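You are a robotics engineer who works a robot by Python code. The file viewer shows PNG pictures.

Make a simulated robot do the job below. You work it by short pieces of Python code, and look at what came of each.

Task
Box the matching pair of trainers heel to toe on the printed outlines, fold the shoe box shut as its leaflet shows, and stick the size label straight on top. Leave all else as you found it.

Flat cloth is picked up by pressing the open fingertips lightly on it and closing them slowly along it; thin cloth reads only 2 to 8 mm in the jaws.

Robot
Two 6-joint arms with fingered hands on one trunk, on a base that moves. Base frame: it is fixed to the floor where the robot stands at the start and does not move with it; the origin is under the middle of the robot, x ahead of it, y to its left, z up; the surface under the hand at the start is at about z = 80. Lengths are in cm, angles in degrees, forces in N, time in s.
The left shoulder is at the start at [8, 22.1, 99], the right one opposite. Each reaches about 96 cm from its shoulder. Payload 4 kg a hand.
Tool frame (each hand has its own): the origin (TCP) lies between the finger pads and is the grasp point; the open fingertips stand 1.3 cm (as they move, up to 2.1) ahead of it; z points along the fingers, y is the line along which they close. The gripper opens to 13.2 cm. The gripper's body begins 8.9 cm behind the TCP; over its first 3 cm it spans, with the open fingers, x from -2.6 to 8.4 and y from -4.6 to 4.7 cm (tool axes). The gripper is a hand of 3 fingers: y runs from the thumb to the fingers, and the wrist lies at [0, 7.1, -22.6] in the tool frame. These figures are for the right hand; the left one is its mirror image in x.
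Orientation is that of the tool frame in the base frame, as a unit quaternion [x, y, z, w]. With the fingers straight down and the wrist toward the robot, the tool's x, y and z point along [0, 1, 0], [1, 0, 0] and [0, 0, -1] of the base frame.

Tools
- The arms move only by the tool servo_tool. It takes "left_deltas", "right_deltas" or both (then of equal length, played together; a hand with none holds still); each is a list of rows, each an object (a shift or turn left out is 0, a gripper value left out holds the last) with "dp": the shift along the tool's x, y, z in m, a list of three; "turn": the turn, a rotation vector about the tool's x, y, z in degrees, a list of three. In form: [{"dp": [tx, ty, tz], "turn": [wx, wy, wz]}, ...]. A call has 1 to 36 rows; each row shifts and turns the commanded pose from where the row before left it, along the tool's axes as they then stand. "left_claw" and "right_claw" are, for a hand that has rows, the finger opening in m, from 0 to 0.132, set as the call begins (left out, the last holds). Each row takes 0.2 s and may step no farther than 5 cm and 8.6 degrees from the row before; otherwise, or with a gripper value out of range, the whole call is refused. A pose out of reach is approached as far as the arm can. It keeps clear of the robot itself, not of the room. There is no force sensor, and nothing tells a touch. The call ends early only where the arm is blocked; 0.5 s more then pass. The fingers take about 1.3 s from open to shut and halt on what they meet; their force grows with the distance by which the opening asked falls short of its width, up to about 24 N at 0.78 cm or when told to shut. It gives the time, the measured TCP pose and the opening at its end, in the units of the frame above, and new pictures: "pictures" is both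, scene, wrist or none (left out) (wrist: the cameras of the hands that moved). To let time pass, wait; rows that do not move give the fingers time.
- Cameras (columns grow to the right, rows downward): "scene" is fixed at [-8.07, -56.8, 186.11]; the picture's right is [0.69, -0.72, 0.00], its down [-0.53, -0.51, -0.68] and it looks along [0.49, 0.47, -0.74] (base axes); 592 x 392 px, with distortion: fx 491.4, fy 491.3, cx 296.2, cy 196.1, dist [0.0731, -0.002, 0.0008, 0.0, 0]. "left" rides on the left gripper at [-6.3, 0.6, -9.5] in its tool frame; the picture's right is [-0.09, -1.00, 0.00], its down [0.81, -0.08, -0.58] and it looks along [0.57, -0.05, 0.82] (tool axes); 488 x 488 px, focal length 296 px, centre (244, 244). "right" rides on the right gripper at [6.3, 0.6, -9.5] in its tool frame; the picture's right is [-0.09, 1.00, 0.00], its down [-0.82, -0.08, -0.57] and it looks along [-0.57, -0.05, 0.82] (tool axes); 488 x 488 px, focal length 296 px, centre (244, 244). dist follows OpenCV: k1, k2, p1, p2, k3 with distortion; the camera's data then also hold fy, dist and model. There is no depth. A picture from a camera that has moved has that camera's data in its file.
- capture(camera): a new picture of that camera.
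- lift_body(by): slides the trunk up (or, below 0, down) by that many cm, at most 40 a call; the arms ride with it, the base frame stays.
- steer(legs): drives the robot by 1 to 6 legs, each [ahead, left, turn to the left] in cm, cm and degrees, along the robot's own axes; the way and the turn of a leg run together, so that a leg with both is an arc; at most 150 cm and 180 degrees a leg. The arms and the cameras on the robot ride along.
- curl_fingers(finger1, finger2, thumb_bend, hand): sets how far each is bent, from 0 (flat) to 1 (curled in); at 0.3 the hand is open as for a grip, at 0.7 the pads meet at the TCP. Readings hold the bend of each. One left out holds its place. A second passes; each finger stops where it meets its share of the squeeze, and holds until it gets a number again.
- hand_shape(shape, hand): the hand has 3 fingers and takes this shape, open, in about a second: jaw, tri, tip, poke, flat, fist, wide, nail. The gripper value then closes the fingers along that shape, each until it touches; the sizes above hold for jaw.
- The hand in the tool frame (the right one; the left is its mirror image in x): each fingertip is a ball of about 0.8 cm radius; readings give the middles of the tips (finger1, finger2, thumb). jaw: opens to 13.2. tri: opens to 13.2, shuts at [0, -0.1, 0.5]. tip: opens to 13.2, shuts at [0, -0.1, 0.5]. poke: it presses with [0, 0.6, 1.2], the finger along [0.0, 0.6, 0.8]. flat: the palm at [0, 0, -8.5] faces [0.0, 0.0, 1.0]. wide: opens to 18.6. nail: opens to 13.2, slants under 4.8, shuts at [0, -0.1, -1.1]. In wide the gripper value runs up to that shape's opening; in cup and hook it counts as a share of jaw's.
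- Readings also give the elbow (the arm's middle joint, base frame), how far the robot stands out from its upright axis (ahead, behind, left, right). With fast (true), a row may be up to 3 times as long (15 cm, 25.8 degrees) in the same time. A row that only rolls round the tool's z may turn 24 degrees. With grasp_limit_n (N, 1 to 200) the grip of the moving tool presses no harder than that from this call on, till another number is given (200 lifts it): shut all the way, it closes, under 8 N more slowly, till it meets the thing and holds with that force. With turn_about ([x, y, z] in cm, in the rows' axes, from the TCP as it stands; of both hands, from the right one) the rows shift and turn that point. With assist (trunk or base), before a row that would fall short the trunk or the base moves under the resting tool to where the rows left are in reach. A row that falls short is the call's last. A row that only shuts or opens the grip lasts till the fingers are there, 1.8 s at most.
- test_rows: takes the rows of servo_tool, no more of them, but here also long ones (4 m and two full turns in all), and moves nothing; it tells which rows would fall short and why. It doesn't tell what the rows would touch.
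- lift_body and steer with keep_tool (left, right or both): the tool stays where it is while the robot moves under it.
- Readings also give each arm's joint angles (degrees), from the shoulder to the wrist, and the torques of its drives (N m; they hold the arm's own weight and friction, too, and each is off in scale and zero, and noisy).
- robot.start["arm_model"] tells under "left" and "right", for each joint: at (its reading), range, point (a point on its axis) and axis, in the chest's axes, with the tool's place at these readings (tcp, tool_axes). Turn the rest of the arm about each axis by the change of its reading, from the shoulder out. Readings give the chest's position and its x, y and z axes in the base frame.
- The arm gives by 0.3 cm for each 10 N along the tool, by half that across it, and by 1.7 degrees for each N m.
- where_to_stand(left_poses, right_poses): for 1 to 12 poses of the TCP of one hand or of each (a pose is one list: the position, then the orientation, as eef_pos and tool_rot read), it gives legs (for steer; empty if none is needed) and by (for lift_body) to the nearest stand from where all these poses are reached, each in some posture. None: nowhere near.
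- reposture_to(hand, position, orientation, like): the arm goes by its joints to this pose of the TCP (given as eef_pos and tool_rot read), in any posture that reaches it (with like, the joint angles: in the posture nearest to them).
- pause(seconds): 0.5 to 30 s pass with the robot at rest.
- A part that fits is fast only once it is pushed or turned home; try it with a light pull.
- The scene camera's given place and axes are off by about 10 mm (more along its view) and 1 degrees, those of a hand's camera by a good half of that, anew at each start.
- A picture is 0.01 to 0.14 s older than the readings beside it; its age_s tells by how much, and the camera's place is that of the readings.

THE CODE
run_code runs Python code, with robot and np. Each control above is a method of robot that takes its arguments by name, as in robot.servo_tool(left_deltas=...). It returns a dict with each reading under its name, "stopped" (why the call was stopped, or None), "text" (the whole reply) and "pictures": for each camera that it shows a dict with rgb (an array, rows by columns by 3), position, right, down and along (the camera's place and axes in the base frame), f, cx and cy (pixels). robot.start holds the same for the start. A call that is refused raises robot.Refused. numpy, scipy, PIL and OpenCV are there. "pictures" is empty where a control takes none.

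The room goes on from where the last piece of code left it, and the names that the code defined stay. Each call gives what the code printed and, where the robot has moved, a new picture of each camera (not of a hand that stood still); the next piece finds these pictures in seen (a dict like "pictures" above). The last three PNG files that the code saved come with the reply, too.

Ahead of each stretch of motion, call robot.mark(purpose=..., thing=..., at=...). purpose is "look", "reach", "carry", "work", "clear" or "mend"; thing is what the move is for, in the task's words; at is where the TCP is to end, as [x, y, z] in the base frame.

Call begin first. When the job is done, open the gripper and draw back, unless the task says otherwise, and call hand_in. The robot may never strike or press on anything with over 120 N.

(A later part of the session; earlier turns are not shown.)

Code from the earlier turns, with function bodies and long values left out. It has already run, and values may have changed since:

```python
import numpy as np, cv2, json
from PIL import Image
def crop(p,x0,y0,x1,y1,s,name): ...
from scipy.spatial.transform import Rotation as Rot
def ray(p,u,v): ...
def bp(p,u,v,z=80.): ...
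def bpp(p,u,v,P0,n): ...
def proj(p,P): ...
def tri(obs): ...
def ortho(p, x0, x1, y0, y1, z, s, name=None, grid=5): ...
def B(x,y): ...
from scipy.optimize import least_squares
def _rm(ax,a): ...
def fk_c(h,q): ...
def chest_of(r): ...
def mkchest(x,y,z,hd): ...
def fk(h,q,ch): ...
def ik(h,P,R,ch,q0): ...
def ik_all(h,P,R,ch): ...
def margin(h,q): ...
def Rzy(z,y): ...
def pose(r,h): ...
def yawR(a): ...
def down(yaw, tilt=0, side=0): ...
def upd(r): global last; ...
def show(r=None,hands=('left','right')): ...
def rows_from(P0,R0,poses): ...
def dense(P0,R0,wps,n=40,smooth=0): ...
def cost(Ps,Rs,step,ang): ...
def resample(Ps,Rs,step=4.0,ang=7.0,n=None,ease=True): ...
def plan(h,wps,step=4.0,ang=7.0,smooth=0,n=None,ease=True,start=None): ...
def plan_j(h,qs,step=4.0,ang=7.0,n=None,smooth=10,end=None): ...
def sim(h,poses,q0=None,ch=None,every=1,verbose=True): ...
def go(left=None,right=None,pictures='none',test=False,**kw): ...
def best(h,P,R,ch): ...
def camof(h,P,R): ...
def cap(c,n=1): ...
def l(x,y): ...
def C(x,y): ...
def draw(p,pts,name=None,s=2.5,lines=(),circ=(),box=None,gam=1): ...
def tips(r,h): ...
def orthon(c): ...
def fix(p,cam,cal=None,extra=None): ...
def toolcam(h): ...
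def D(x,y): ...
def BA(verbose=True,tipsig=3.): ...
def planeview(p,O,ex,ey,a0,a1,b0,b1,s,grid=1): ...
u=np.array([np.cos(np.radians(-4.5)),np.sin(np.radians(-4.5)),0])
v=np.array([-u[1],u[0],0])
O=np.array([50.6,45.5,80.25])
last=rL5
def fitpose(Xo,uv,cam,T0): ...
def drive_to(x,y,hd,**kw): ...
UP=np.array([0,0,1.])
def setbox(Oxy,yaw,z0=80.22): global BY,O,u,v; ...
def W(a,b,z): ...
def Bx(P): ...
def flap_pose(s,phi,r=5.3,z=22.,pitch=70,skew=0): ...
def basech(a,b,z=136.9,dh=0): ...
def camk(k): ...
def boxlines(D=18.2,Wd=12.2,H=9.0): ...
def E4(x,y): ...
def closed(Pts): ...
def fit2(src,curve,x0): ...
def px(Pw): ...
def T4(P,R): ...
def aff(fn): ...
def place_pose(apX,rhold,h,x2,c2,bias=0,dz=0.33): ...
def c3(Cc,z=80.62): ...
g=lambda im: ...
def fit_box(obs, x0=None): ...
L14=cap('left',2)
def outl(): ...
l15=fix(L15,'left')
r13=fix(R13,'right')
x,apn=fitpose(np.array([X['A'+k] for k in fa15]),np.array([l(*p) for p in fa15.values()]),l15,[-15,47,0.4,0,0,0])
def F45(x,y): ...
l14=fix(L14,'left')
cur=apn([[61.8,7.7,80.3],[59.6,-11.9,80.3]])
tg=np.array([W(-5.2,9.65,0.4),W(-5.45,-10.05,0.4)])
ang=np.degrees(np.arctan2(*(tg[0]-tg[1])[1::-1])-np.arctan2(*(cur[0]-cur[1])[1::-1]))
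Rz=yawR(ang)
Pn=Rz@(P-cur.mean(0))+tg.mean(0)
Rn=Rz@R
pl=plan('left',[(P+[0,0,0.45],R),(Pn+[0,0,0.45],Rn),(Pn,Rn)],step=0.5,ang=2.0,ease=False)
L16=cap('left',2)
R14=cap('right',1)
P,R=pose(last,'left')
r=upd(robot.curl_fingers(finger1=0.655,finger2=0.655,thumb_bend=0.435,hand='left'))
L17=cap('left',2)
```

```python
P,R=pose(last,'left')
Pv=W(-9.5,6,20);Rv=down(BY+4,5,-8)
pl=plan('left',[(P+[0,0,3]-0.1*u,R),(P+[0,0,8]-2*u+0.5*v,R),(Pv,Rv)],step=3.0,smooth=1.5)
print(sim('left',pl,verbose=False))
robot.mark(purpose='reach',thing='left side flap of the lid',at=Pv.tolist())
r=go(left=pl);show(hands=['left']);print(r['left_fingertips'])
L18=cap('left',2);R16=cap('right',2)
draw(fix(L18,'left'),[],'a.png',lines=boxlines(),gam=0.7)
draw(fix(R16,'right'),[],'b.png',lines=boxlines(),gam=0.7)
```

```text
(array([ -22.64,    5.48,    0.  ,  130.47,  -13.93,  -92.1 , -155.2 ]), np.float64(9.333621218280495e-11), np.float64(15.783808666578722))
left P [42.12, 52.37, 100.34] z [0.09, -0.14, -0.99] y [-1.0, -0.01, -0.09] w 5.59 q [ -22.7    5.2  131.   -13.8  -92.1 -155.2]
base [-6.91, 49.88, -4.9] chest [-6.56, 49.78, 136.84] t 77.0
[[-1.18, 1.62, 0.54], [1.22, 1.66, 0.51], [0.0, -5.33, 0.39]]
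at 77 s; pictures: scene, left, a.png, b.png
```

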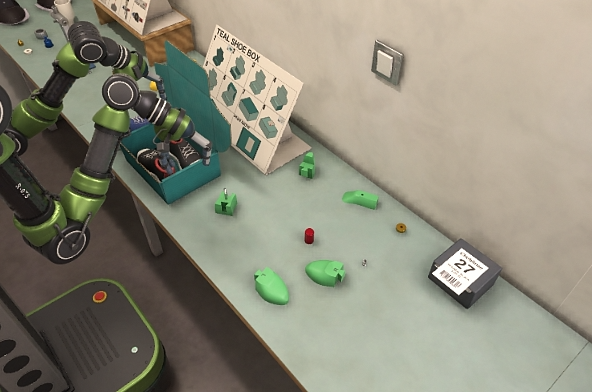

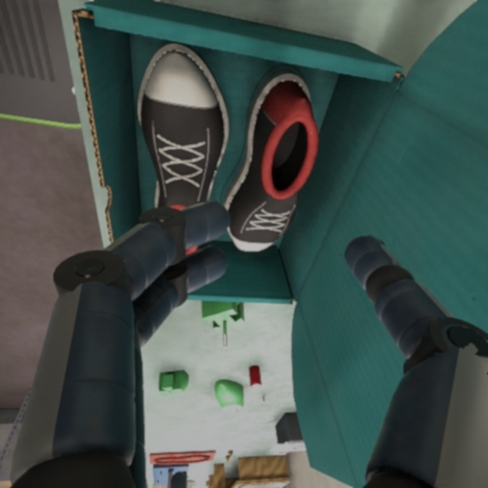

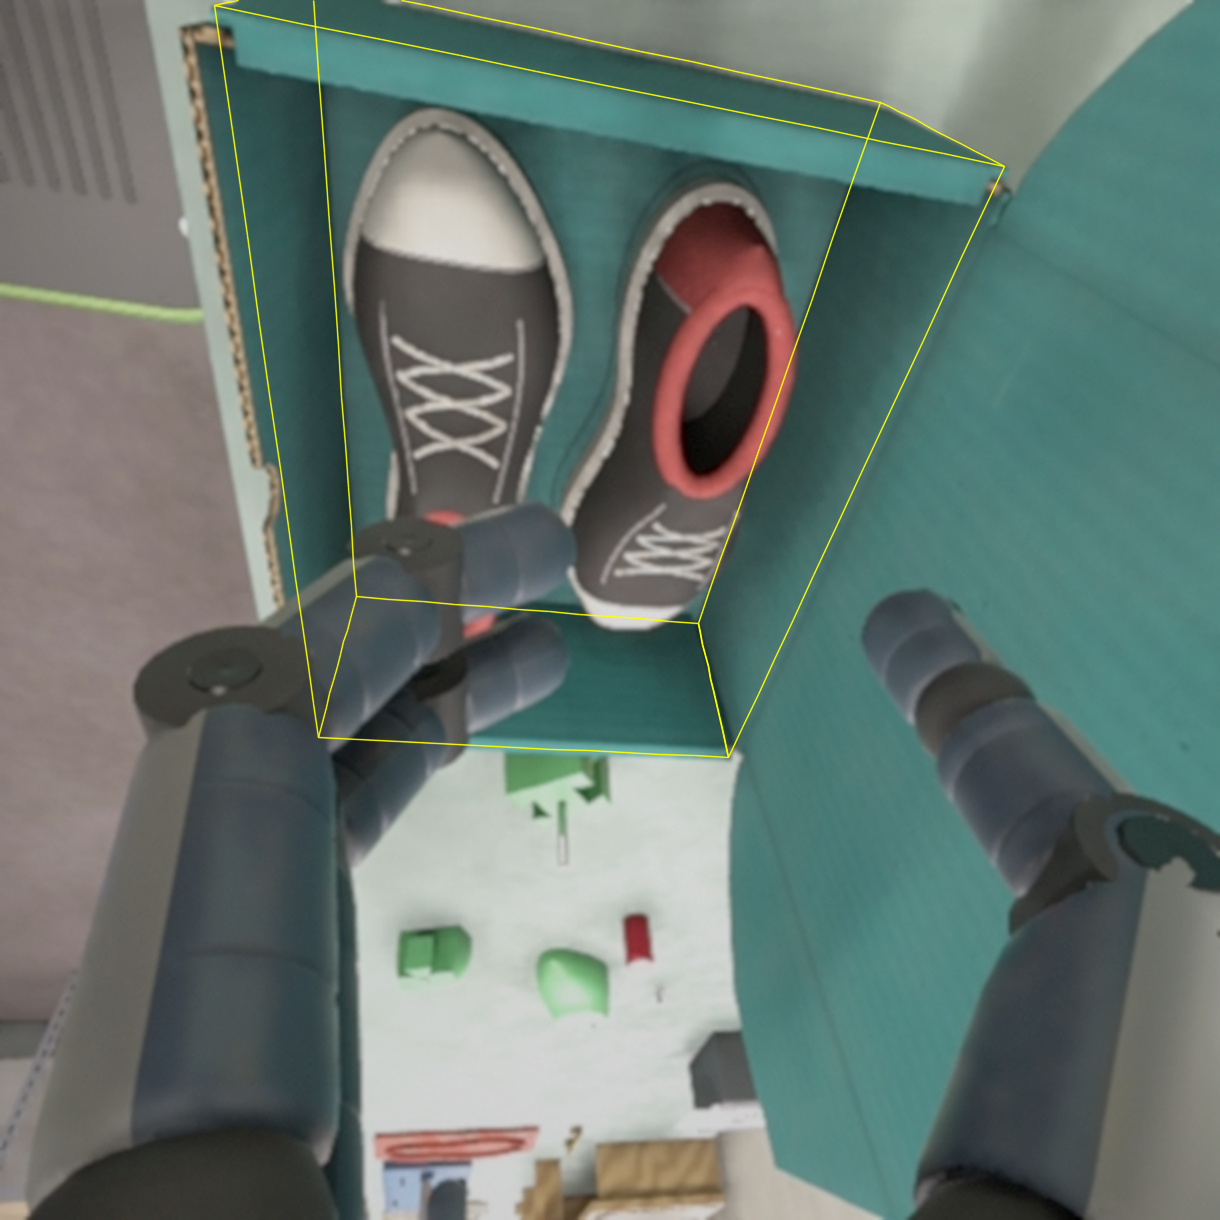

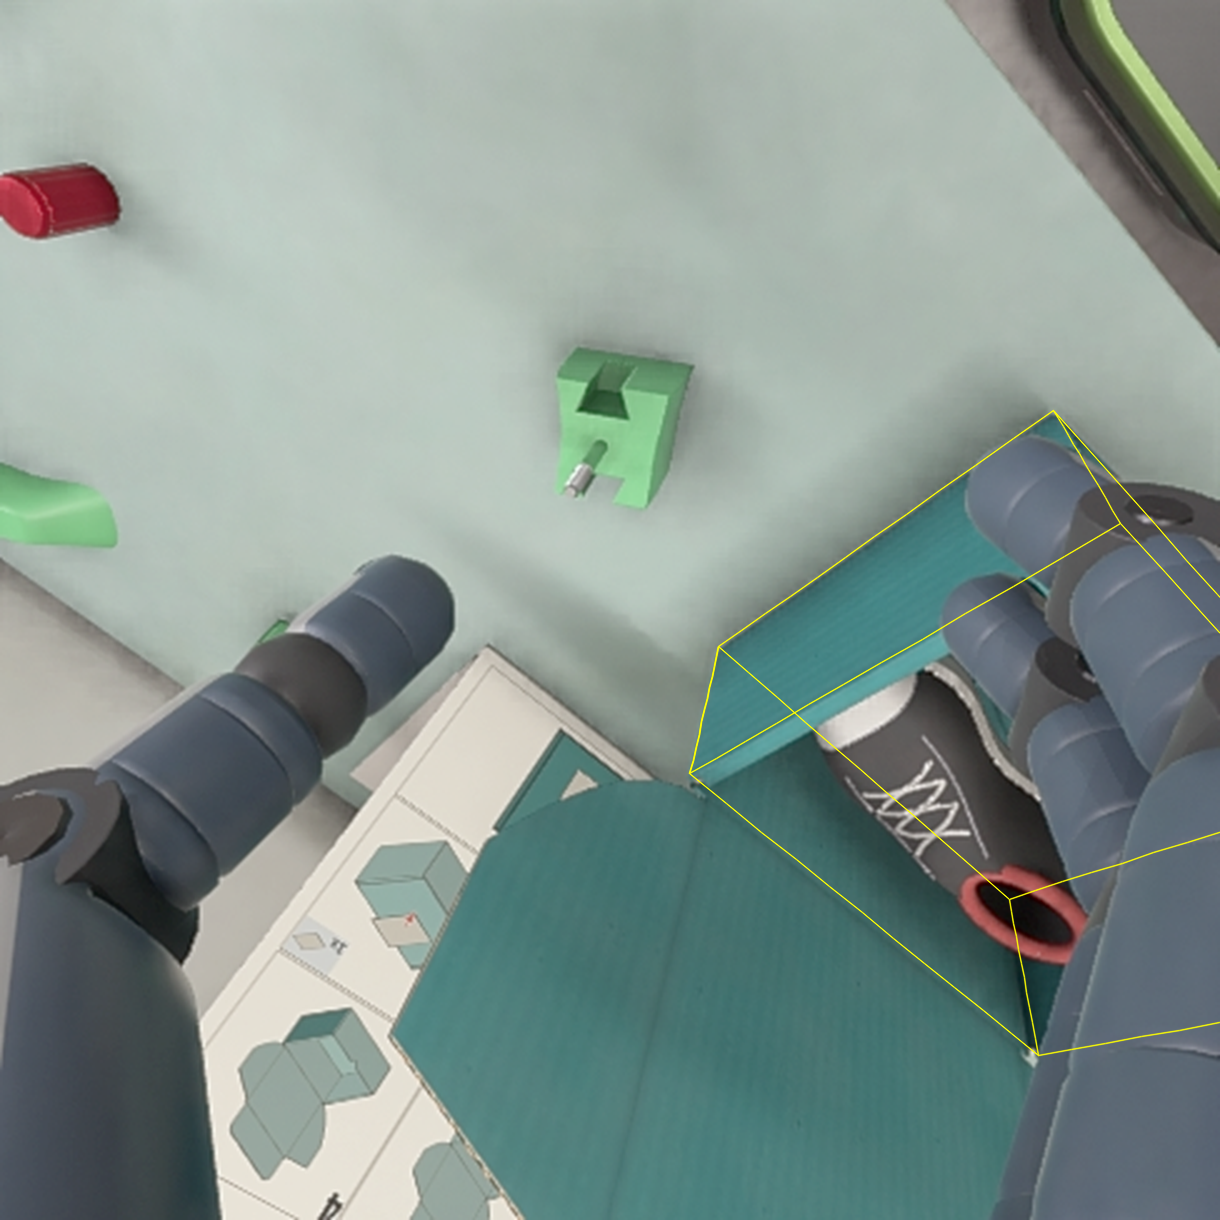

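```python
ST=dict(hb=0.3,lam=-3.,fL=0.,fR=0.,psi=0.)
FLAP=[(0,0.35),(1.5,0.55),(3,1.35),(4.5,2.7),(6,4.5),(7.3,6.4),(8.25,8.0),(8.25,13.8),(0,17.1)]
LL=17.75;CB=11.3
def lidaxes(st):
    la=np.radians(st['lam']);return W(-0.15+st['hb'],0,9.25),-u*np.sin(la)+UP*np.cos(la),-u*np.cos(la)-UP*np.sin(la)
def lidpt(st,b,s,n=0):
    H,d,nn=lidaxes(st);return H+b*v+s*d+n*nn
def flappt(st,sg,r_,s,n=0):
    H,d,nn=lidaxes(st);f=np.radians(st['fL' if sg>0 else 'fR']);er=sg*v*np.cos(f)+nn*np.sin(f);en=nn*np.cos(f)-sg*v*np.sin(f)
    return H+sg*CB*v+s*d+r_*er+n*en
def frontpt(st,b,r_,n=0):
    H,d,nn=lidaxes(st);f=np.radians(st['psi']);er=d*np.cos(f)+nn*np.sin(f);en=nn*np.cos(f)-d*np.sin(f)
    return H+LL*d+b*v+r_*er+n*en
def lidlines(st=None):
    st=st or ST
    out=[[lidpt(st,b,s) for b,s in [(CB,0),(CB,LL),(-CB,LL),(-CB,0),(CB,0)]]]
    for sg in (1,-1): out.append([flappt(st,sg,*p) for p in FLAP])
    out.append([frontpt(st,*p) for p in [(10.9,0),(10.9,5.8),(10.3,7.3),(8.8,8),(-8.8,8),(-10.3,7.3),(-10.9,5.8),(-10.9,0)]])
    return out
def fit_state(obs,keys,st=None):
    st=dict(st or ST)
    def f(x):
        s2=dict(st,**dict(zip(keys,x)));return np.concatenate([proj(c,fn(s2))[0]-[a,b] for c,fn,a,b in obs])
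    r=least_squares(f,[st[k] for k in keys]);print(dict(zip(keys,r.x.round(2))),r.fun.round(1));return dict(st,**dict(zip(keys,r.x)))
l18=fix(L18,'left');r16=fix(R16,'right');sc5=fix(cap('scene',3),'scene')
print('R flap top corner',Bx(tri([(r16,*l(392,1031)),(l18,*l(776,1164))])[0]),tri([(r16,*l(392,1031)),(l18,*l(776,1164))])[1])
ST=fit_state([(r16,lambda s:flappt(s,-1,8.25,13.8),*l(392,1031)),(r16,lambda s:flappt(s,-1,8.25,8.0),*l(488,838)),(l18,lambda s:flappt(s,-1,8.25,13.8),*l(776,1164)),
  (r16,lambda s:flappt(s,-1,0,0.2),*l(704,798)),(l18,lambda s:flappt(s,1,0,0.2),*l(996,226))],['hb','lam','fR'])
Image.fromarray(np.hstack([draw(l18,[],lines=boxlines()+lidlines(),gam=0.7,s=1.8),draw(r16,[],lines=boxlines()+lidlines(),gam=0.7,s=1.8)])).save('a.png')
draw(sc5,[],'b.png',lines=boxlines()+lidlines(),box=(100,25,260,215),s=6)
```

```text
R flap top corner [  1.11 -19.05  23.13] [array([-0.1,  0.2]), array([-0.1, -0.1])]
{'hb': np.float64(0.23), 'lam': np.float64(-12.94), 'fR': np.float64(15.4)} [-2.5 -0.6  1.   1.4 -1.3  1.1 -1.1 -1.2  0.9 -5.8]
at 77 s; pictures: a.png, b.png
```

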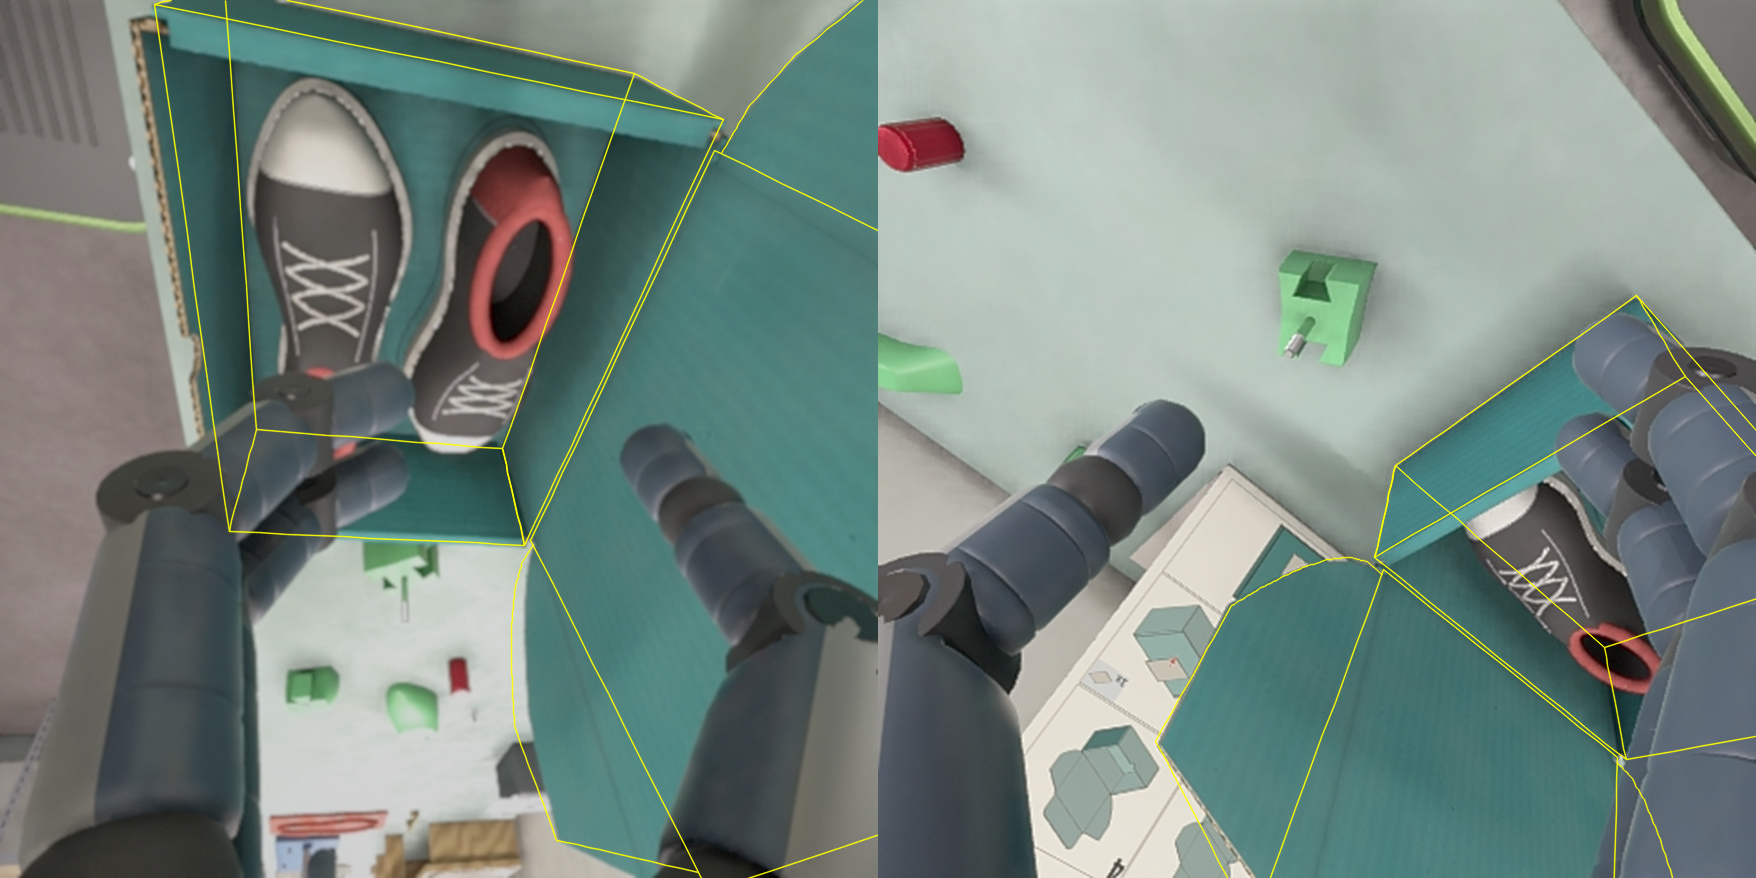

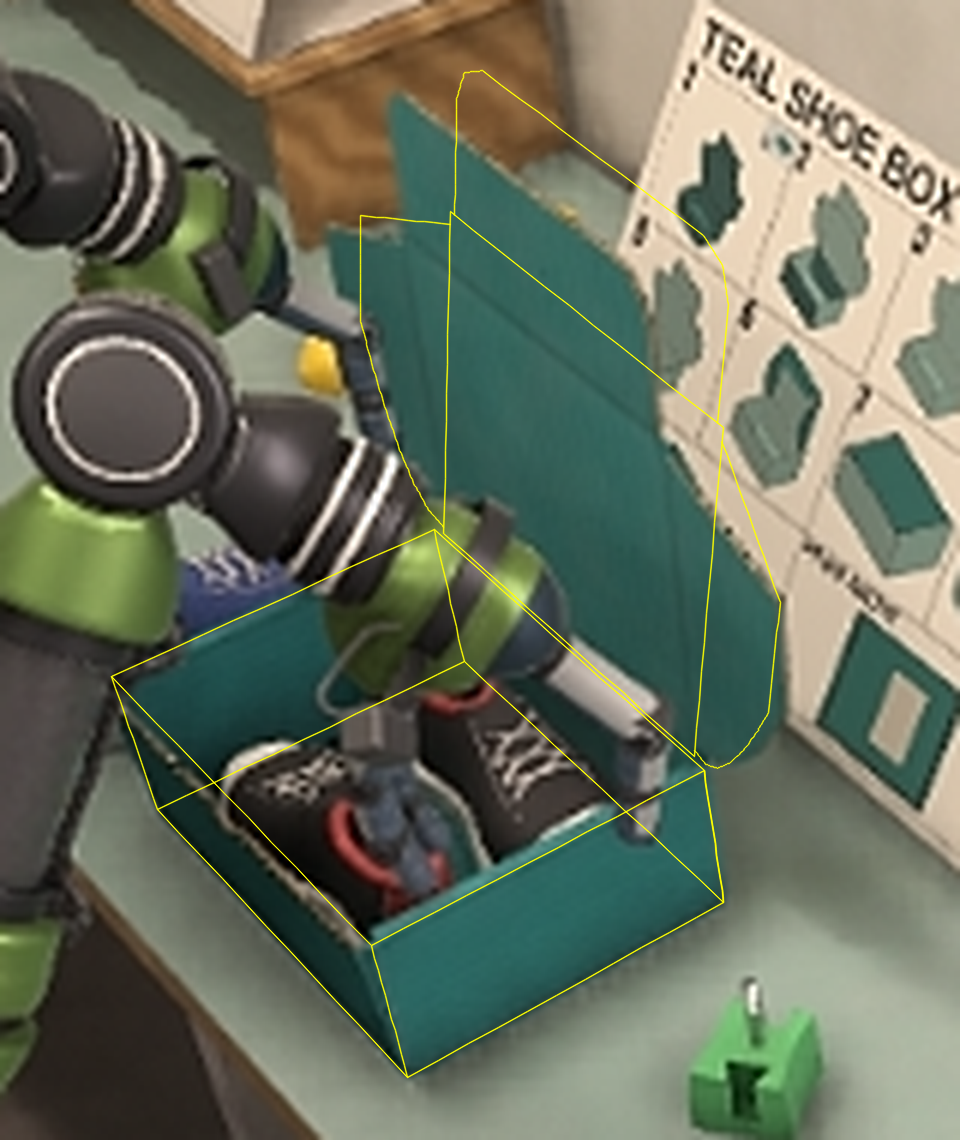

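```python
def G6(x,y): return (100+x/6,25+y/6)
def linedist(c,P1,P2,uv):
    a,b=proj(c,[P1,P2]);d=(b-a)/np.linalg.norm(b-a);return d[0]*(uv[1]-a[1])-d[1]*(uv[0]-a[0])
def f(x):
    global CB
    st=dict(ST,hb=x[0],lam=x[1],fR=x[2],fL=x[3]);CB=x[4];w=x[5];s1=x[6];s2=x[7]
    res=[proj(r16,flappt(st,-1,w,s1))[0]-l(392,1031),proj(r16,flappt(st,-1,w,s2))[0]-l(488,838),proj(l18,flappt(st,-1,w,s1))[0]-l(776,1164),
      [linedist(r16,lidpt(st,-CB,1),lidpt(st,-CB,16),l(*p)) for p in ((700,812),(655,1010),(612,1210))],
      [linedist(l18,lidpt(st,-CB,1),lidpt(st,-CB,16),l(*p)) for p in ((765,830),(870,1120))],
      [linedist(l18,lidpt(st,CB,1),lidpt(st,CB,6),l(*p)) for p in ((1005,235),(1210,358))],
      [linedist(sc5,lidpt(st,CB,LL),lidpt(st,-CB,LL),G6(*p))*2 for p in ((430,256),(640,415))],
      (proj(sc5,flappt(st,1,w,s1))[0]-G6(330,228))*2,[x[2]/5,x[3]/5]]
    return np.concatenate(res)
r_=least_squares(f,[0.3,-4,0,0,11.1,8.1,13.8,8.0]);print(r_.x,r_.fun.round(1))
```

```text
[ 0.36 -3.63 -0.13 -0.79 10.92  8.12 13.9   7.61] [ 0.   0.1  0.   0.  -0.  -0.3  1.3 -0.2 -2.6  1.8 -2.4 -0.1 -1.   1.8 -1.  -0.2 -0.5 -0.  -0.2]
at 77 s; pictures: none, as the robot has not moved
```

```python
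CB=10.92;FW=8.12;ST.update(hb=0.36,lam=-3.6,fL=0,fR=0)
FLAP=[(0,0.35),(1.5,0.5),(3,1.25),(4.5,2.6),(6,4.4),(7.3,6.3),(FW,7.65),(FW,13.9),(0,17.1)]
def fpose(sg,phi,hand=None,r_=5.6,s=11.8,pitch=45,back=0,n=0,lam=None):
    st=dict(ST,**{'fL' if sg>0 else 'fR':phi})
    if lam is not None: st['lam']=lam
    H,d,nn=lidaxes(st);g=np.radians(phi if hand is None else hand);p=np.radians(pitch)
    eg=sg*v*np.cos(g)+nn*np.sin(g);en=nn*np.cos(g)-sg*v*np.sin(g)
    R=Rzy(-eg*np.cos(p)-d*np.sin(p),en)
    return flappt(st,sg,r_,s,n)-R[:,2]*(0.45+back),R
Pp,Rp=fpose(1,0,back=7)
pl=plan('left',[(W(-8,17,24),down(BY+8,4,-25)),(Pp-3.5*u+1.5*v,Rp),(Pp,Rp)],step=3.2,smooth=3)
q,e,m=sim('left',pl,every=2);print(e,m)
for P,R in pl: print(Bx(np.array([0,-3.1,0.5])@R.T+P),end=' ')
fold=[fpose(1,ph,hand=min(ph,70+0.3*(ph-70))) for ph in range(0,121,10)]
print();sim('left',fold,q0=q)
```

```text
0 [ 42.41  53.81 100.85] [ -19.24    5.09  131.99  -10.38  -91.98 -155.77] err 0.00 dq 3 elb [ 9.54 68.27 99.84] wr [ 33.32  57.64 122.33]
2 [ 43.56  59.57 102.87] [  -3.9     4.69  135.32    5.21  -92.54 -158.2 ] err 0.00 dq 8 elb [ 9.82 70.12 99.8 ] wr [ 34.39  66.35 123.59]
4 [ 45.83  64.82 104.77] [  12.      9.27  130.51   24.88  -94.8  -160.25] err 0.00 dq 11 elb [ 12.76  72.38 100.46] wr [ 37.52  75.51 124.16]
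6 [ 49.56  68.21 106.11] [  21.46   18.03  115.72   42.96  -96.47 -162.12] err 0.00 dq 8 elb [ 17.63  75.52 102.38] wr [ 43.79  83.35 123.32]
8 [ 53.91  67.55 106.5 ] [  20.29   24.03  105.17   45.5   -93.57 -162.66] err 0.00 dq 2 elb [ 21.11  76.16 104.17] wr [ 48.94  83.87 122.87]
2.491845675799704e-10 9.310213941430789
[-6.15  7.5  20.41] [-5.77 10.46 21.41] [-5.39 13.4  22.42] [-4.84 16.3  23.4 ] [-3.48 18.69 24.2 ] [-1.8  20.33 24.78] [-0.01 21.92 25.37] [ 2.92 22.05 25.74] [ 4.35 21.43 25.74] 
0 [ 53.27  62.64 101.56] [  14.59   18.03  105.1    42.13  -86.01 -163.53] err 0.00 dq 8 elb [ 18.05  73.74 102.39] wr [ 48.3   78.96 117.93]
1 [ 52.24  62.61 101.63] [  13.7    12.88  113.01   34.62  -82.71 -155.13] err 0.00 dq 8 elb [ 14.96  73.02 101.16] wr [ 44.52  77.65 118.16]
2 [ 51.23  62.41 101.69] [  11.63    8.02  120.02   25.47  -79.81 -146.02] err 0.00 dq 9 elb [ 11.97  72.23 100.26] wr [ 41.03  75.7  118.38]
3 [ 50.27  62.04 101.75] [   8.12    3.63  125.92   14.51  -77.67 -135.84] err 0.00 dq 11 elb [ 9.2  71.52 99.68] wr [ 37.92  73.17 118.56]
4 [ 49.39  61.51 101.8 ] [   3.02    0.03  130.46    1.78  -76.95 -124.42] err 0.00 dq 13 elb [ 6.86 71.04 99.36] wr [ 35.3   70.15 118.71]
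5 [ 48.61  60.83 101.85] [  -3.56   -2.38  133.36  -12.17  -78.55 -112.13] err 0.00 dq 14 elb [ 5.26 70.84 99.23] wr [ 33.24  66.71 118.82]
6 [ 47.97  60.03 101.89] [ -11.07   -3.2   134.39  -26.13  -83.03 -100.03] err 0.00 dq 14 elb [ 4.68 70.7  99.2 ] wr [ 31.82  62.97 118.9 ]
7 [ 47.47  59.12 101.91] [-18.58  -2.28 133.47 -38.81 -90.03 -89.37] err 0.00 dq 13 elb [ 5.16 70.25 99.23] wr [ 31.06  59.04 118.93]
8 [ 47.15  58.18 101.93] [-21.94  -1.51 132.66 -43.03 -93.1  -85.86] err 0.00 dq 4 elb [ 5.55 69.9  99.27] wr [ 30.76  57.18 118.94]
9 [ 46.99  57.2  101.94] [-25.04  -0.33 131.33 -46.91 -96.23 -82.64] err 0.00 dq 4 elb [ 6.15 69.38 99.34] wr [ 30.68  55.29 118.94]
10 [ 47.01  56.21 101.93] [-27.79   1.22 129.53 -50.39 -99.29 -79.69] err 0.00 dq 3 elb [ 6.91 68.69 99.45] wr [ 30.81  53.39 118.92]
11 [ 47.19  55.24 101.91] [ -30.1     3.06  127.29  -53.47 -102.2   -76.98] err 0.00 dq 3 elb [ 7.79 67.85 99.61] wr [ 31.16  51.52 118.89]
12 [ 47.54  54.31 101.89] [ -31.97    5.11  124.68  -56.13 -104.89  -74.46] err 0.00 dq 3 elb [ 8.75 66.9  99.85] wr [ 31.73  49.71 118.85]
at 77 s; pictures: none, as the robot has not moved
```

```python
robot.mark(purpose='reach',thing='left side flap of the lid',at=fpose(1,0)[0].tolist())
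r=go(left=pl,left_claw=0.04);show(hands=['left']);print(r['left_fingertips'])
L19=cap('left',2)
draw(fix(L19,'left'),[flappt(ST,1,5.6,11.8)],'a.png',lines=boxlines()+lidlines(),gam=0.7)
```

```text
left P [54.03, 67.75, 106.31] z [-0.09, -0.7, -0.7] y [-1.0, 0.06, 0.06] w 4.04 q [  20.5   23.7  105.6   45.6  -93.6 -162.6]
base [-6.91, 49.89, -4.9] chest [-6.27, 49.9, 136.99] t 79.9
[[-1.2, 2.84, 0.46], [1.24, 2.81, 0.52], [0.03, -2.88, 0.48]]
at 80 s; pictures: scene, left, a.png
```

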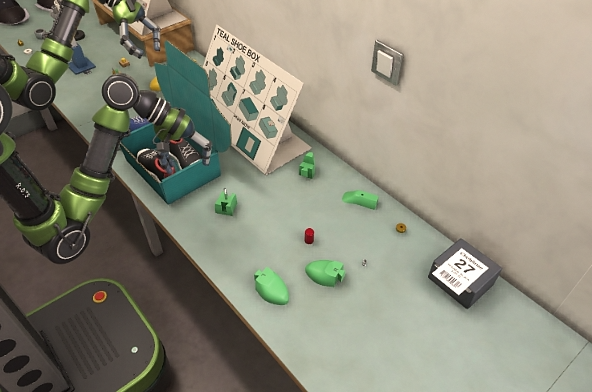

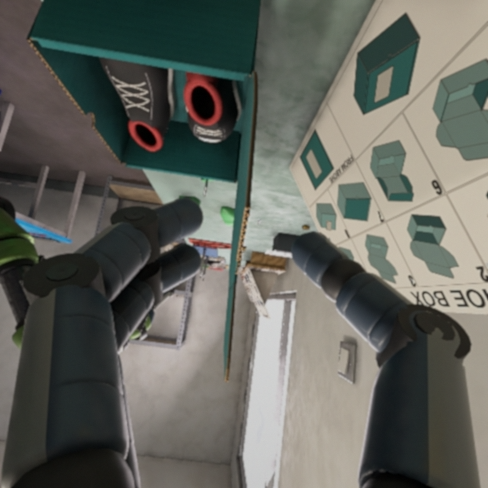

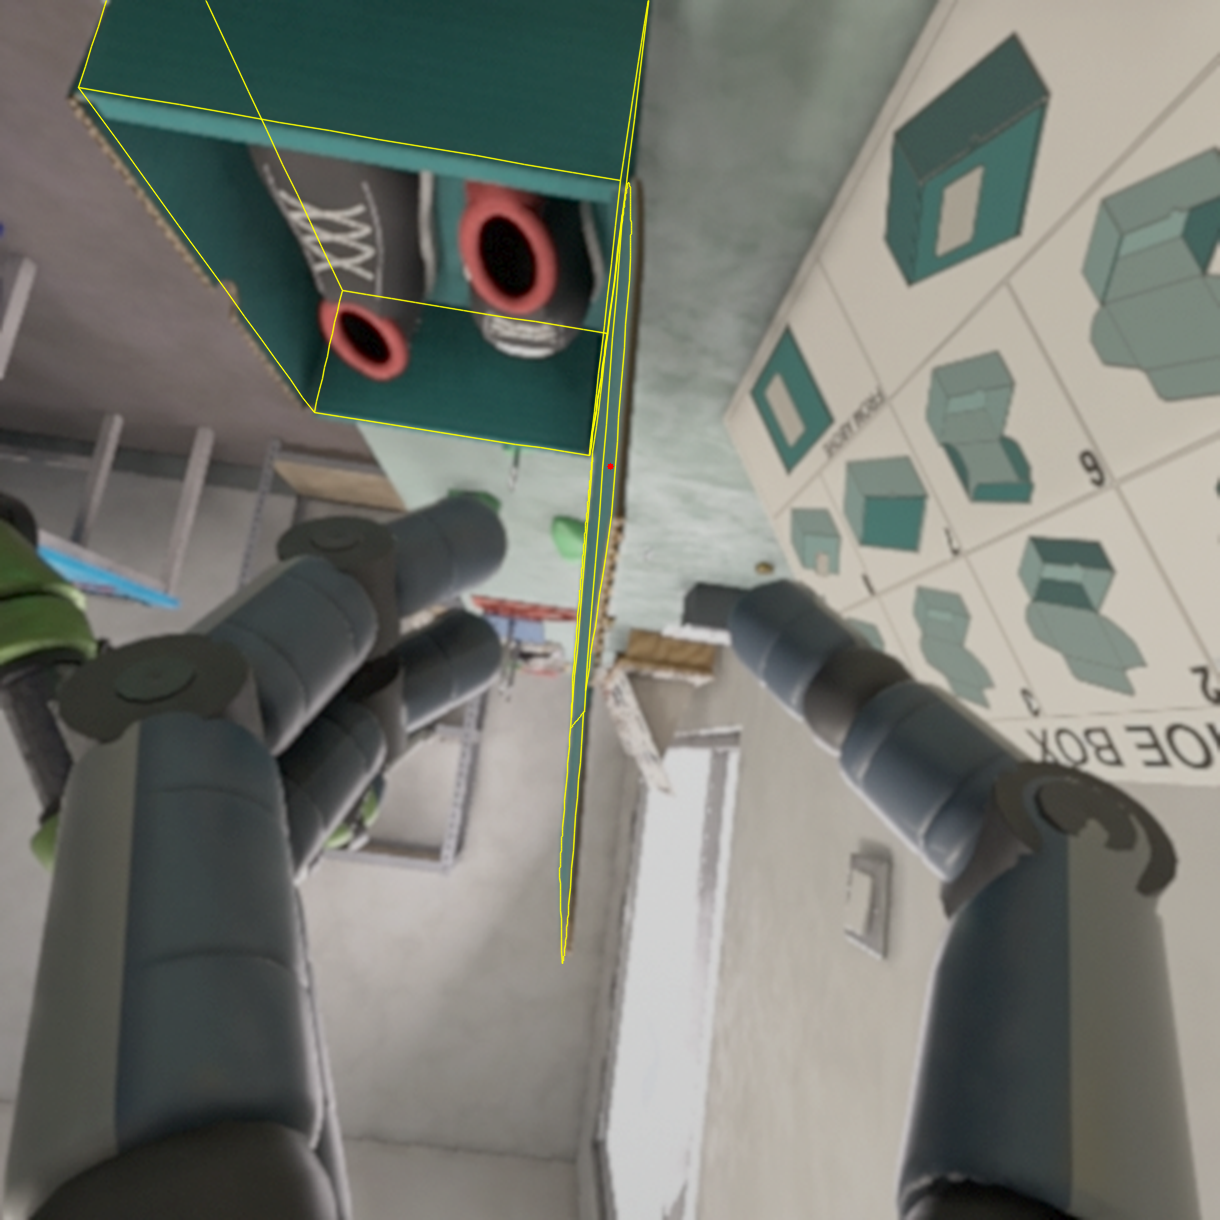

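```python
P1,R1_=fpose(1,0,n=-0.15)
pl=plan('left',[(P1,R1_)],step=2.4)
r=go(left=pl)
r=go(left=[(pose(last,'left'))],left_claw=0.005);print(r['left_gripper_width'],r['left_fingertips'])
fold=[fpose(1,ph,hand=hd,n=-0.15) for ph,hd in [(3,5),(9,13),(16,21),(24,29),(32,37),(40,45),(48,52),(56,59),(64,66),(72,72),(79,77),(85,80)]]
robot.mark(purpose='work',thing='left side flap of the lid',at=fold[-1][0].tolist())
r=go(left=fold);show(hands=['left']);print(r['left_fingertips'])
ST['fL']=85
L20=cap('left',2);R17=cap('right',2);sc6=fix(cap('scene',2),'scene')
Image.fromarray(np.hstack([draw(fix(L20,'left'),[],lines=boxlines()+lidlines(),gam=0.7,s=1.8),draw(fix(R17,'right'),[],lines=boxlines()+lidlines(),gam=0.7,s=1.8)])).save('a.png')
draw(sc6,[],'b.png',lines=boxlines()+lidlines(),box=(100,25,260,215),s=6)
```

```text
0.64 [[-1.27, 0.87, 0.43], [1.2, 0.81, 0.42], [-0.05, -0.79, 0.23]]
left P [47.21, 57.8, 102.05] z [0.64, -0.17, -0.75] y [-0.24, -0.97, 0.01] w 0.62 q [-25.9   0.3 130.9 -49.9 -98.9 -80.3]
base [-6.91, 49.89, -4.9] chest [-6.51, 49.95, 136.8] t 86.3
[[-1.27, 0.87, 0.43], [1.24, 1.22, 0.66], [-0.01, -1.41, 0.51]]
at 86 s; pictures: scene, left, a.png, b.png
```

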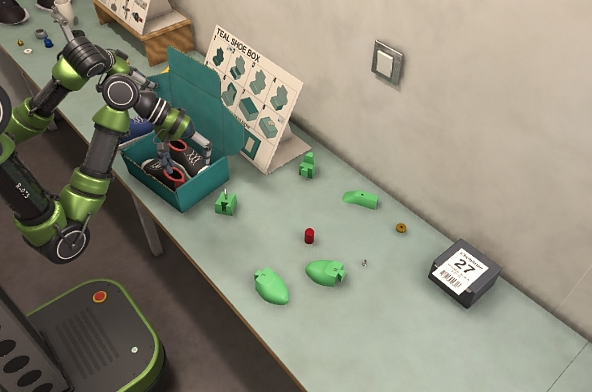

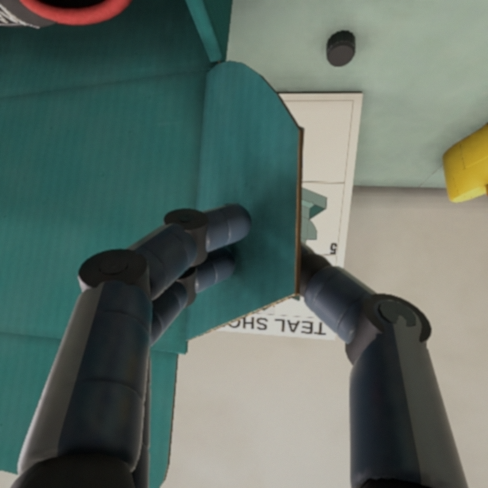

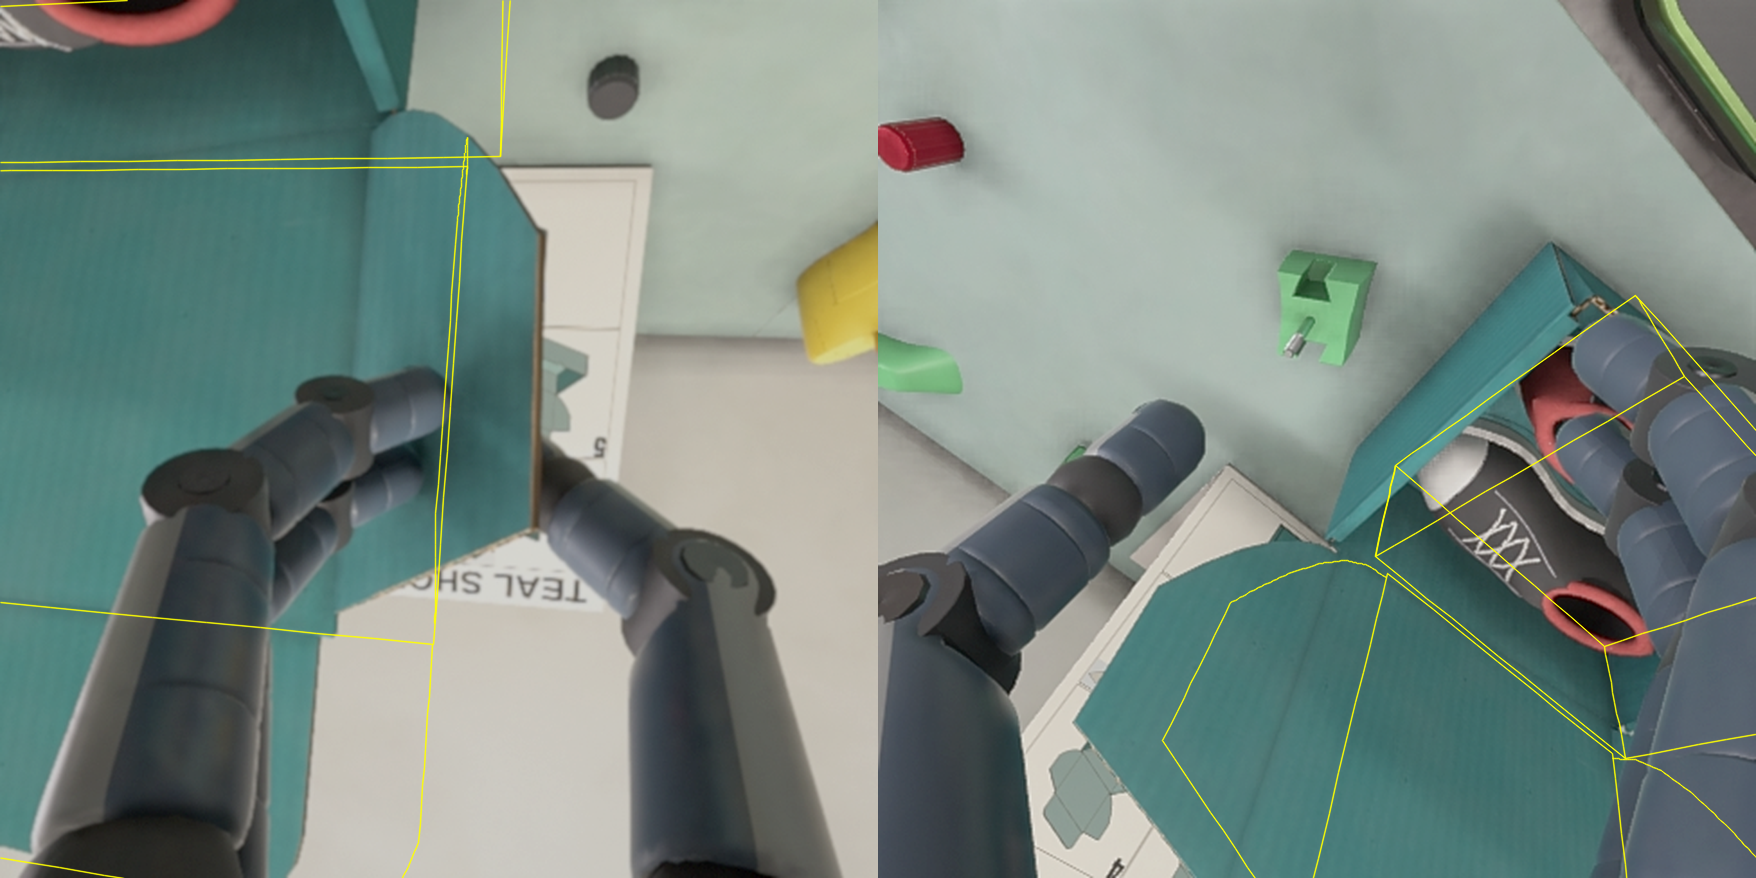

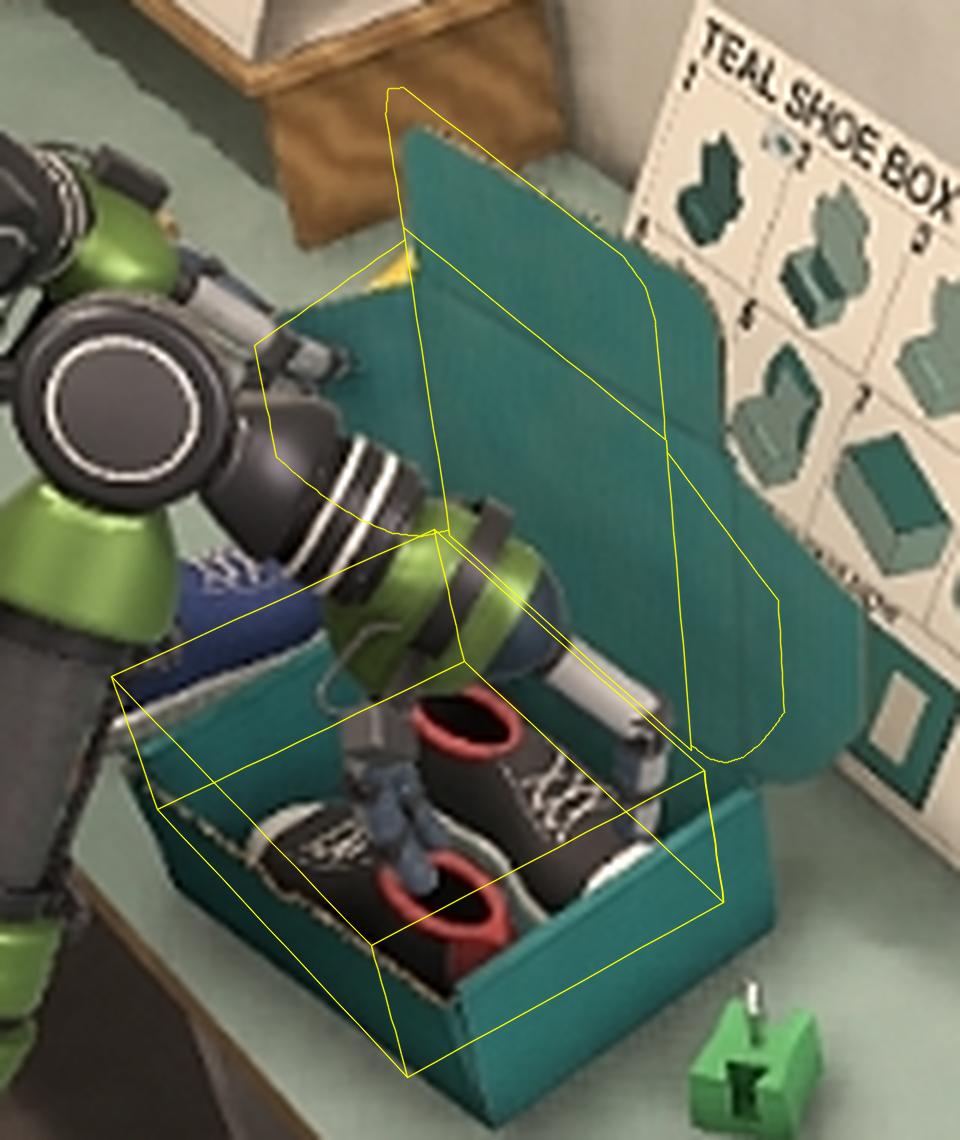

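```python
r17=fix(R17,'right');l20=fix(L20,'left')
def H18(x,y,off=0): return ((x-off)/1.8,y/1.8)
BOX0=(O[:2].copy(),BY)
x=fit_box([(r17,(-18.2,-12.2,0.08),*H18(1551,242,878)),(r17,(0,-12.2,0.08),*H18(1351,462,878)),(r17,(0,-12.2,9.05),*H18(1326,541,878)),
 (l20,(0,12.2,9.05),*H18(408,109)),(sc6,(-18.2,-12.2,0.08),*G6(493,1130)),(sc6,(0,-12.2,0.08),*G6(777,922)),(sc6,(-18.2,12.2,0.08),*G6(177,888))],[51,43,8])
setbox(x[:2],x[2])
ST=fit_state([(l20,lambda s:flappt(s,1,FW,13.9),*H18(531,529)),(l20,lambda s:flappt(s,1,FW,7.65),*H18(538,231)),(l20,lambda s:flappt(s,1,0,17.1),*H18(339,613)),
  (r17,lambda s:flappt(s,-1,FW,13.9),*H18(1074,722,878)),(r17,lambda s:flappt(s,-1,FW,7.65),*H18(1157,586,878))],['lam','fL'])
Image.fromarray(np.hstack([draw(l20,[],lines=boxlines()+lidlines(),gam=0.7,s=1.8),draw(r17,[],lines=boxlines()+lidlines(),gam=0.7,s=1.8)])).save('a.png')
print('left tips',Bx(tips(last,'left')))
ch=chest_of(last)
for yw,t,sd in ((-90,0,0),(-90,10,0),(-90,0,15),(-90,10,15)):
    Rw=yawR(BY)@Rot.from_euler('y',-sd,degrees=True).as_matrix()@down(yw,t,0);print(yw,t,sd,Rw[:,2],best('right',W(-9,-11.7,8),Rw,ch),'| pre',best('right',W(-9,-11.7,14),Rw,ch))
```

```text
box [50.47 42.97  4.5 ] res [-3.1  0.5  2.6 -6.4  0.4 -1.6  2.5  0.4  0.6 -0.5  0.1 -0.4 -0.3 -0.2]
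{'lam': np.float64(-6.51), 'fL': np.float64(40.31)} [-0.3 -2.2  0.1  0.6  2.6  1.8  3.2 -0.   1.7  2.8]
left tips [[-3.   14.4  20.68]
 [-1.18 13.45 22.18]
 [-1.33 16.27 21.42]]
-90 0 0 [ 0.  0. -1.] [ -18.   11.  102.  -44. -113.  -99.] m2 | [-18.  11. 102. 136. 113.  81.] m2 | pre 
-90 10 0 [ 0.01 -0.17 -0.98] [ -23.   11.   99.  -54. -114.  -98.] m1 | [-23.  11.  99. 126. 113.  82.] m2 | pre 
-90 0 15 [ 0.26  0.02 -0.97] [ -20.    2.  112.  -43. -103.  -89.] m12 | [-20.   2. 112. 137. 103.  91.] m12 | pre [ -20.    6.  118.  -46. -111.  -96.] m4 | [-20.   6. 118. 134. 111.  84.] m4
-90 10 15 [ 0.27 -0.15 -0.95] [ -25.    3.  108.  -54. -106.  -86.] m9 | [-25.   3. 108. 126. 106.  94.] m9 | pre [ -25.    7.  115.  -57. -111.  -94.] m4 | [-25.   7. 115. 123. 111.  86.] m4
at 86 s; pictures: a.png
```

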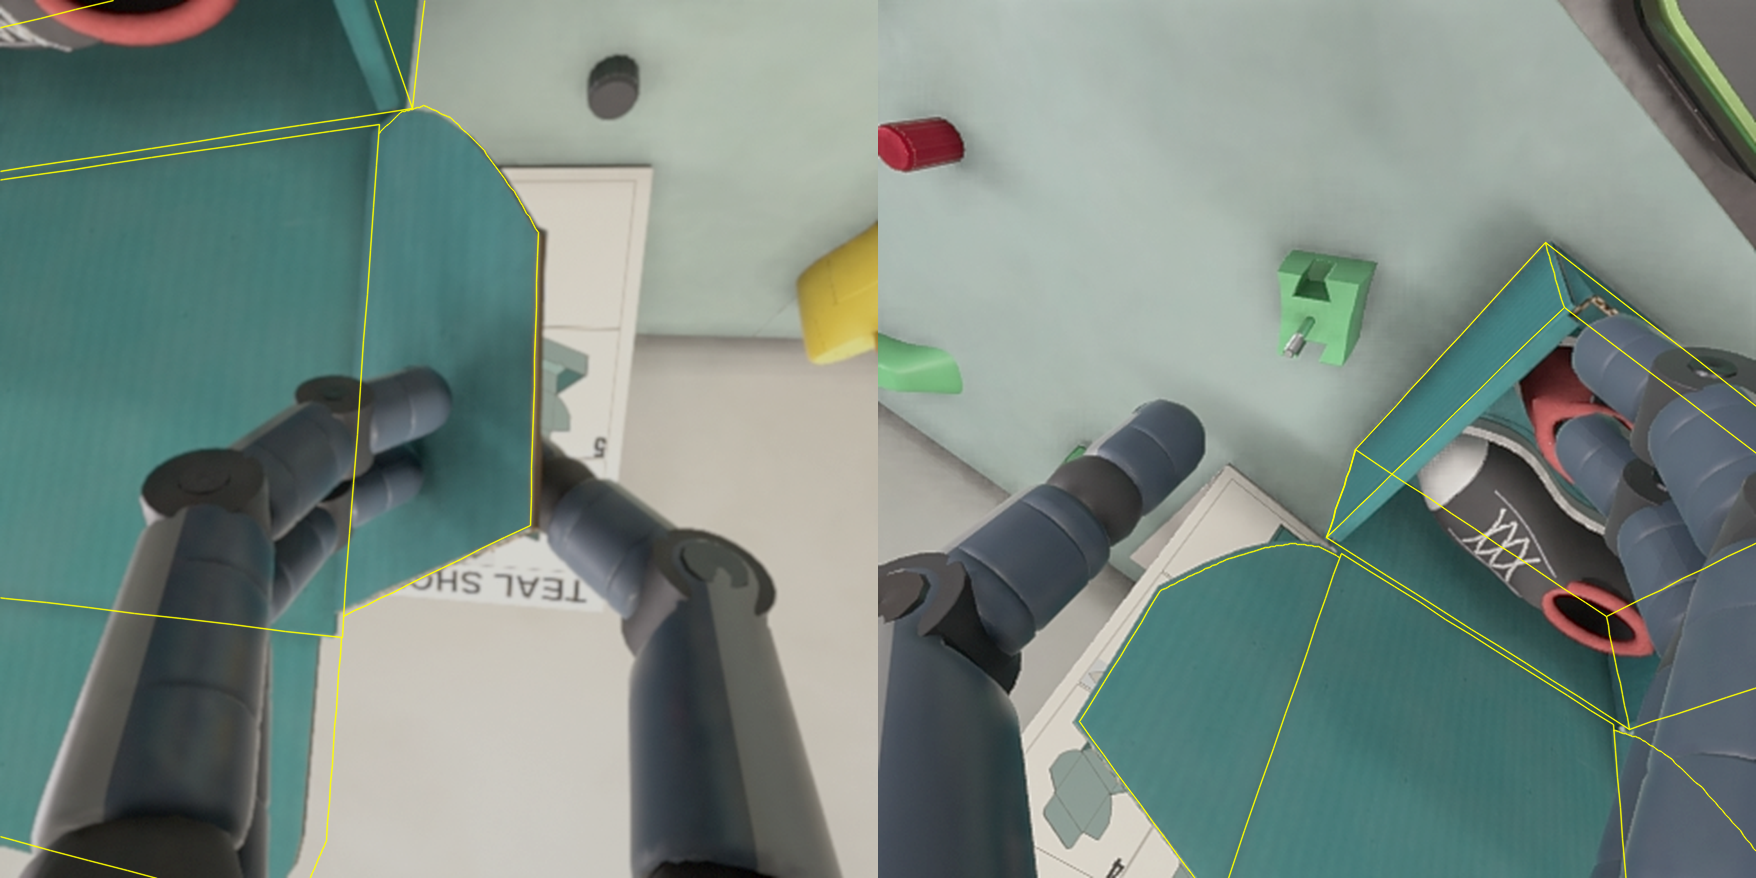

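```python
def wallR(sg,fw=20): return yawR(BY)@Rot.from_euler('y',-fw,degrees=True).as_matrix()@down(90*sg,0,0)
Rw=wallR(-1,22);Pw=W(-8.5,-11.72,7.5)-Rw[:,2]*0.45
pr=plan('right',[(Pw-Rw[:,2]*7,Rw),(Pw-Rw[:,2]*3.2,Rw)],step=2.6,ang=6,smooth=2)
q,e,m=sim('right',pr,every=2);print(e,m)
robot.mark(purpose='reach',thing='shoe box side wall (to hold it)',at=Pw.tolist())
r=go(right=pr,right_claw=0.035);show(hands=['right']);print(r['right_fingertips'],Bx(tips(r,'right')))
R18=cap('right',2)
draw(fix(R18,'right'),[],'a.png',lines=boxlines()+lidlines(),gam=0.7)
```

```text
0 [ 36.44  23.3  101.76] [-15.33  -0.7  137.93 134.15  99.06  38.66] err 0.00 dq 3 elb [ 2.67 27.92 99.29] wr [ 28.22  32.68 121.84]
2 [37.47 25.28 99.77] [-17.1   -0.87 134.61 132.64 101.14  52.4 ] err 0.00 dq 7 elb [ 2.54 27.99 99.28] wr [ 29.22  33.83 120.21]
4 [38.5  27.26 97.79] [-18.77  -1.08 131.31 132.3  103.35  66.38] err 0.00 dq 7 elb [ 2.39 28.05 99.27] wr [ 30.08  34.96 118.48]
6 [39.53 29.24 95.8 ] [-20.43  -1.32 127.98 133.13 105.43  80.69] err 0.00 dq 7 elb [ 2.22 28.1  99.25] wr [ 30.8   36.1  116.66]
8 [41.11 30.48 92.22] [-21.07  -1.79 121.88 135.11 103.15  92.34] err 0.00 dq 4 elb [ 1.91 28.04 99.23] wr [ 32.13  36.87 113.12]
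9 [41.56 30.52 91.1 ] [-20.92  -1.83 119.91 135.47 101.63  93.69] err 0.00 dq 2 elb [ 1.89 28.03 99.23] wr [ 32.58  36.91 112.01]
8.561137163763881e-13 9.072614543921702
right P [41.45, 30.5, 91.22] z [0.37, 0.03, -0.93] y [-0.08, 1.0, 0.0] w 3.56 q [-21.1  -2.1 120.6 135.5 101.8  93.7]
base [-6.91, 49.89, -4.9] chest [-6.51, 49.95, 136.8] t 89.0
[[1.19, 2.47, 0.44], [-1.23, 2.51, 0.47], [-0.08, -2.65, 0.4]] [[-10.91  -9.25  10.15]
 [ -8.66  -9.22  11.03]
 [ -9.75 -14.38  10.65]]
at 89 s; pictures: scene, right, a.png
```

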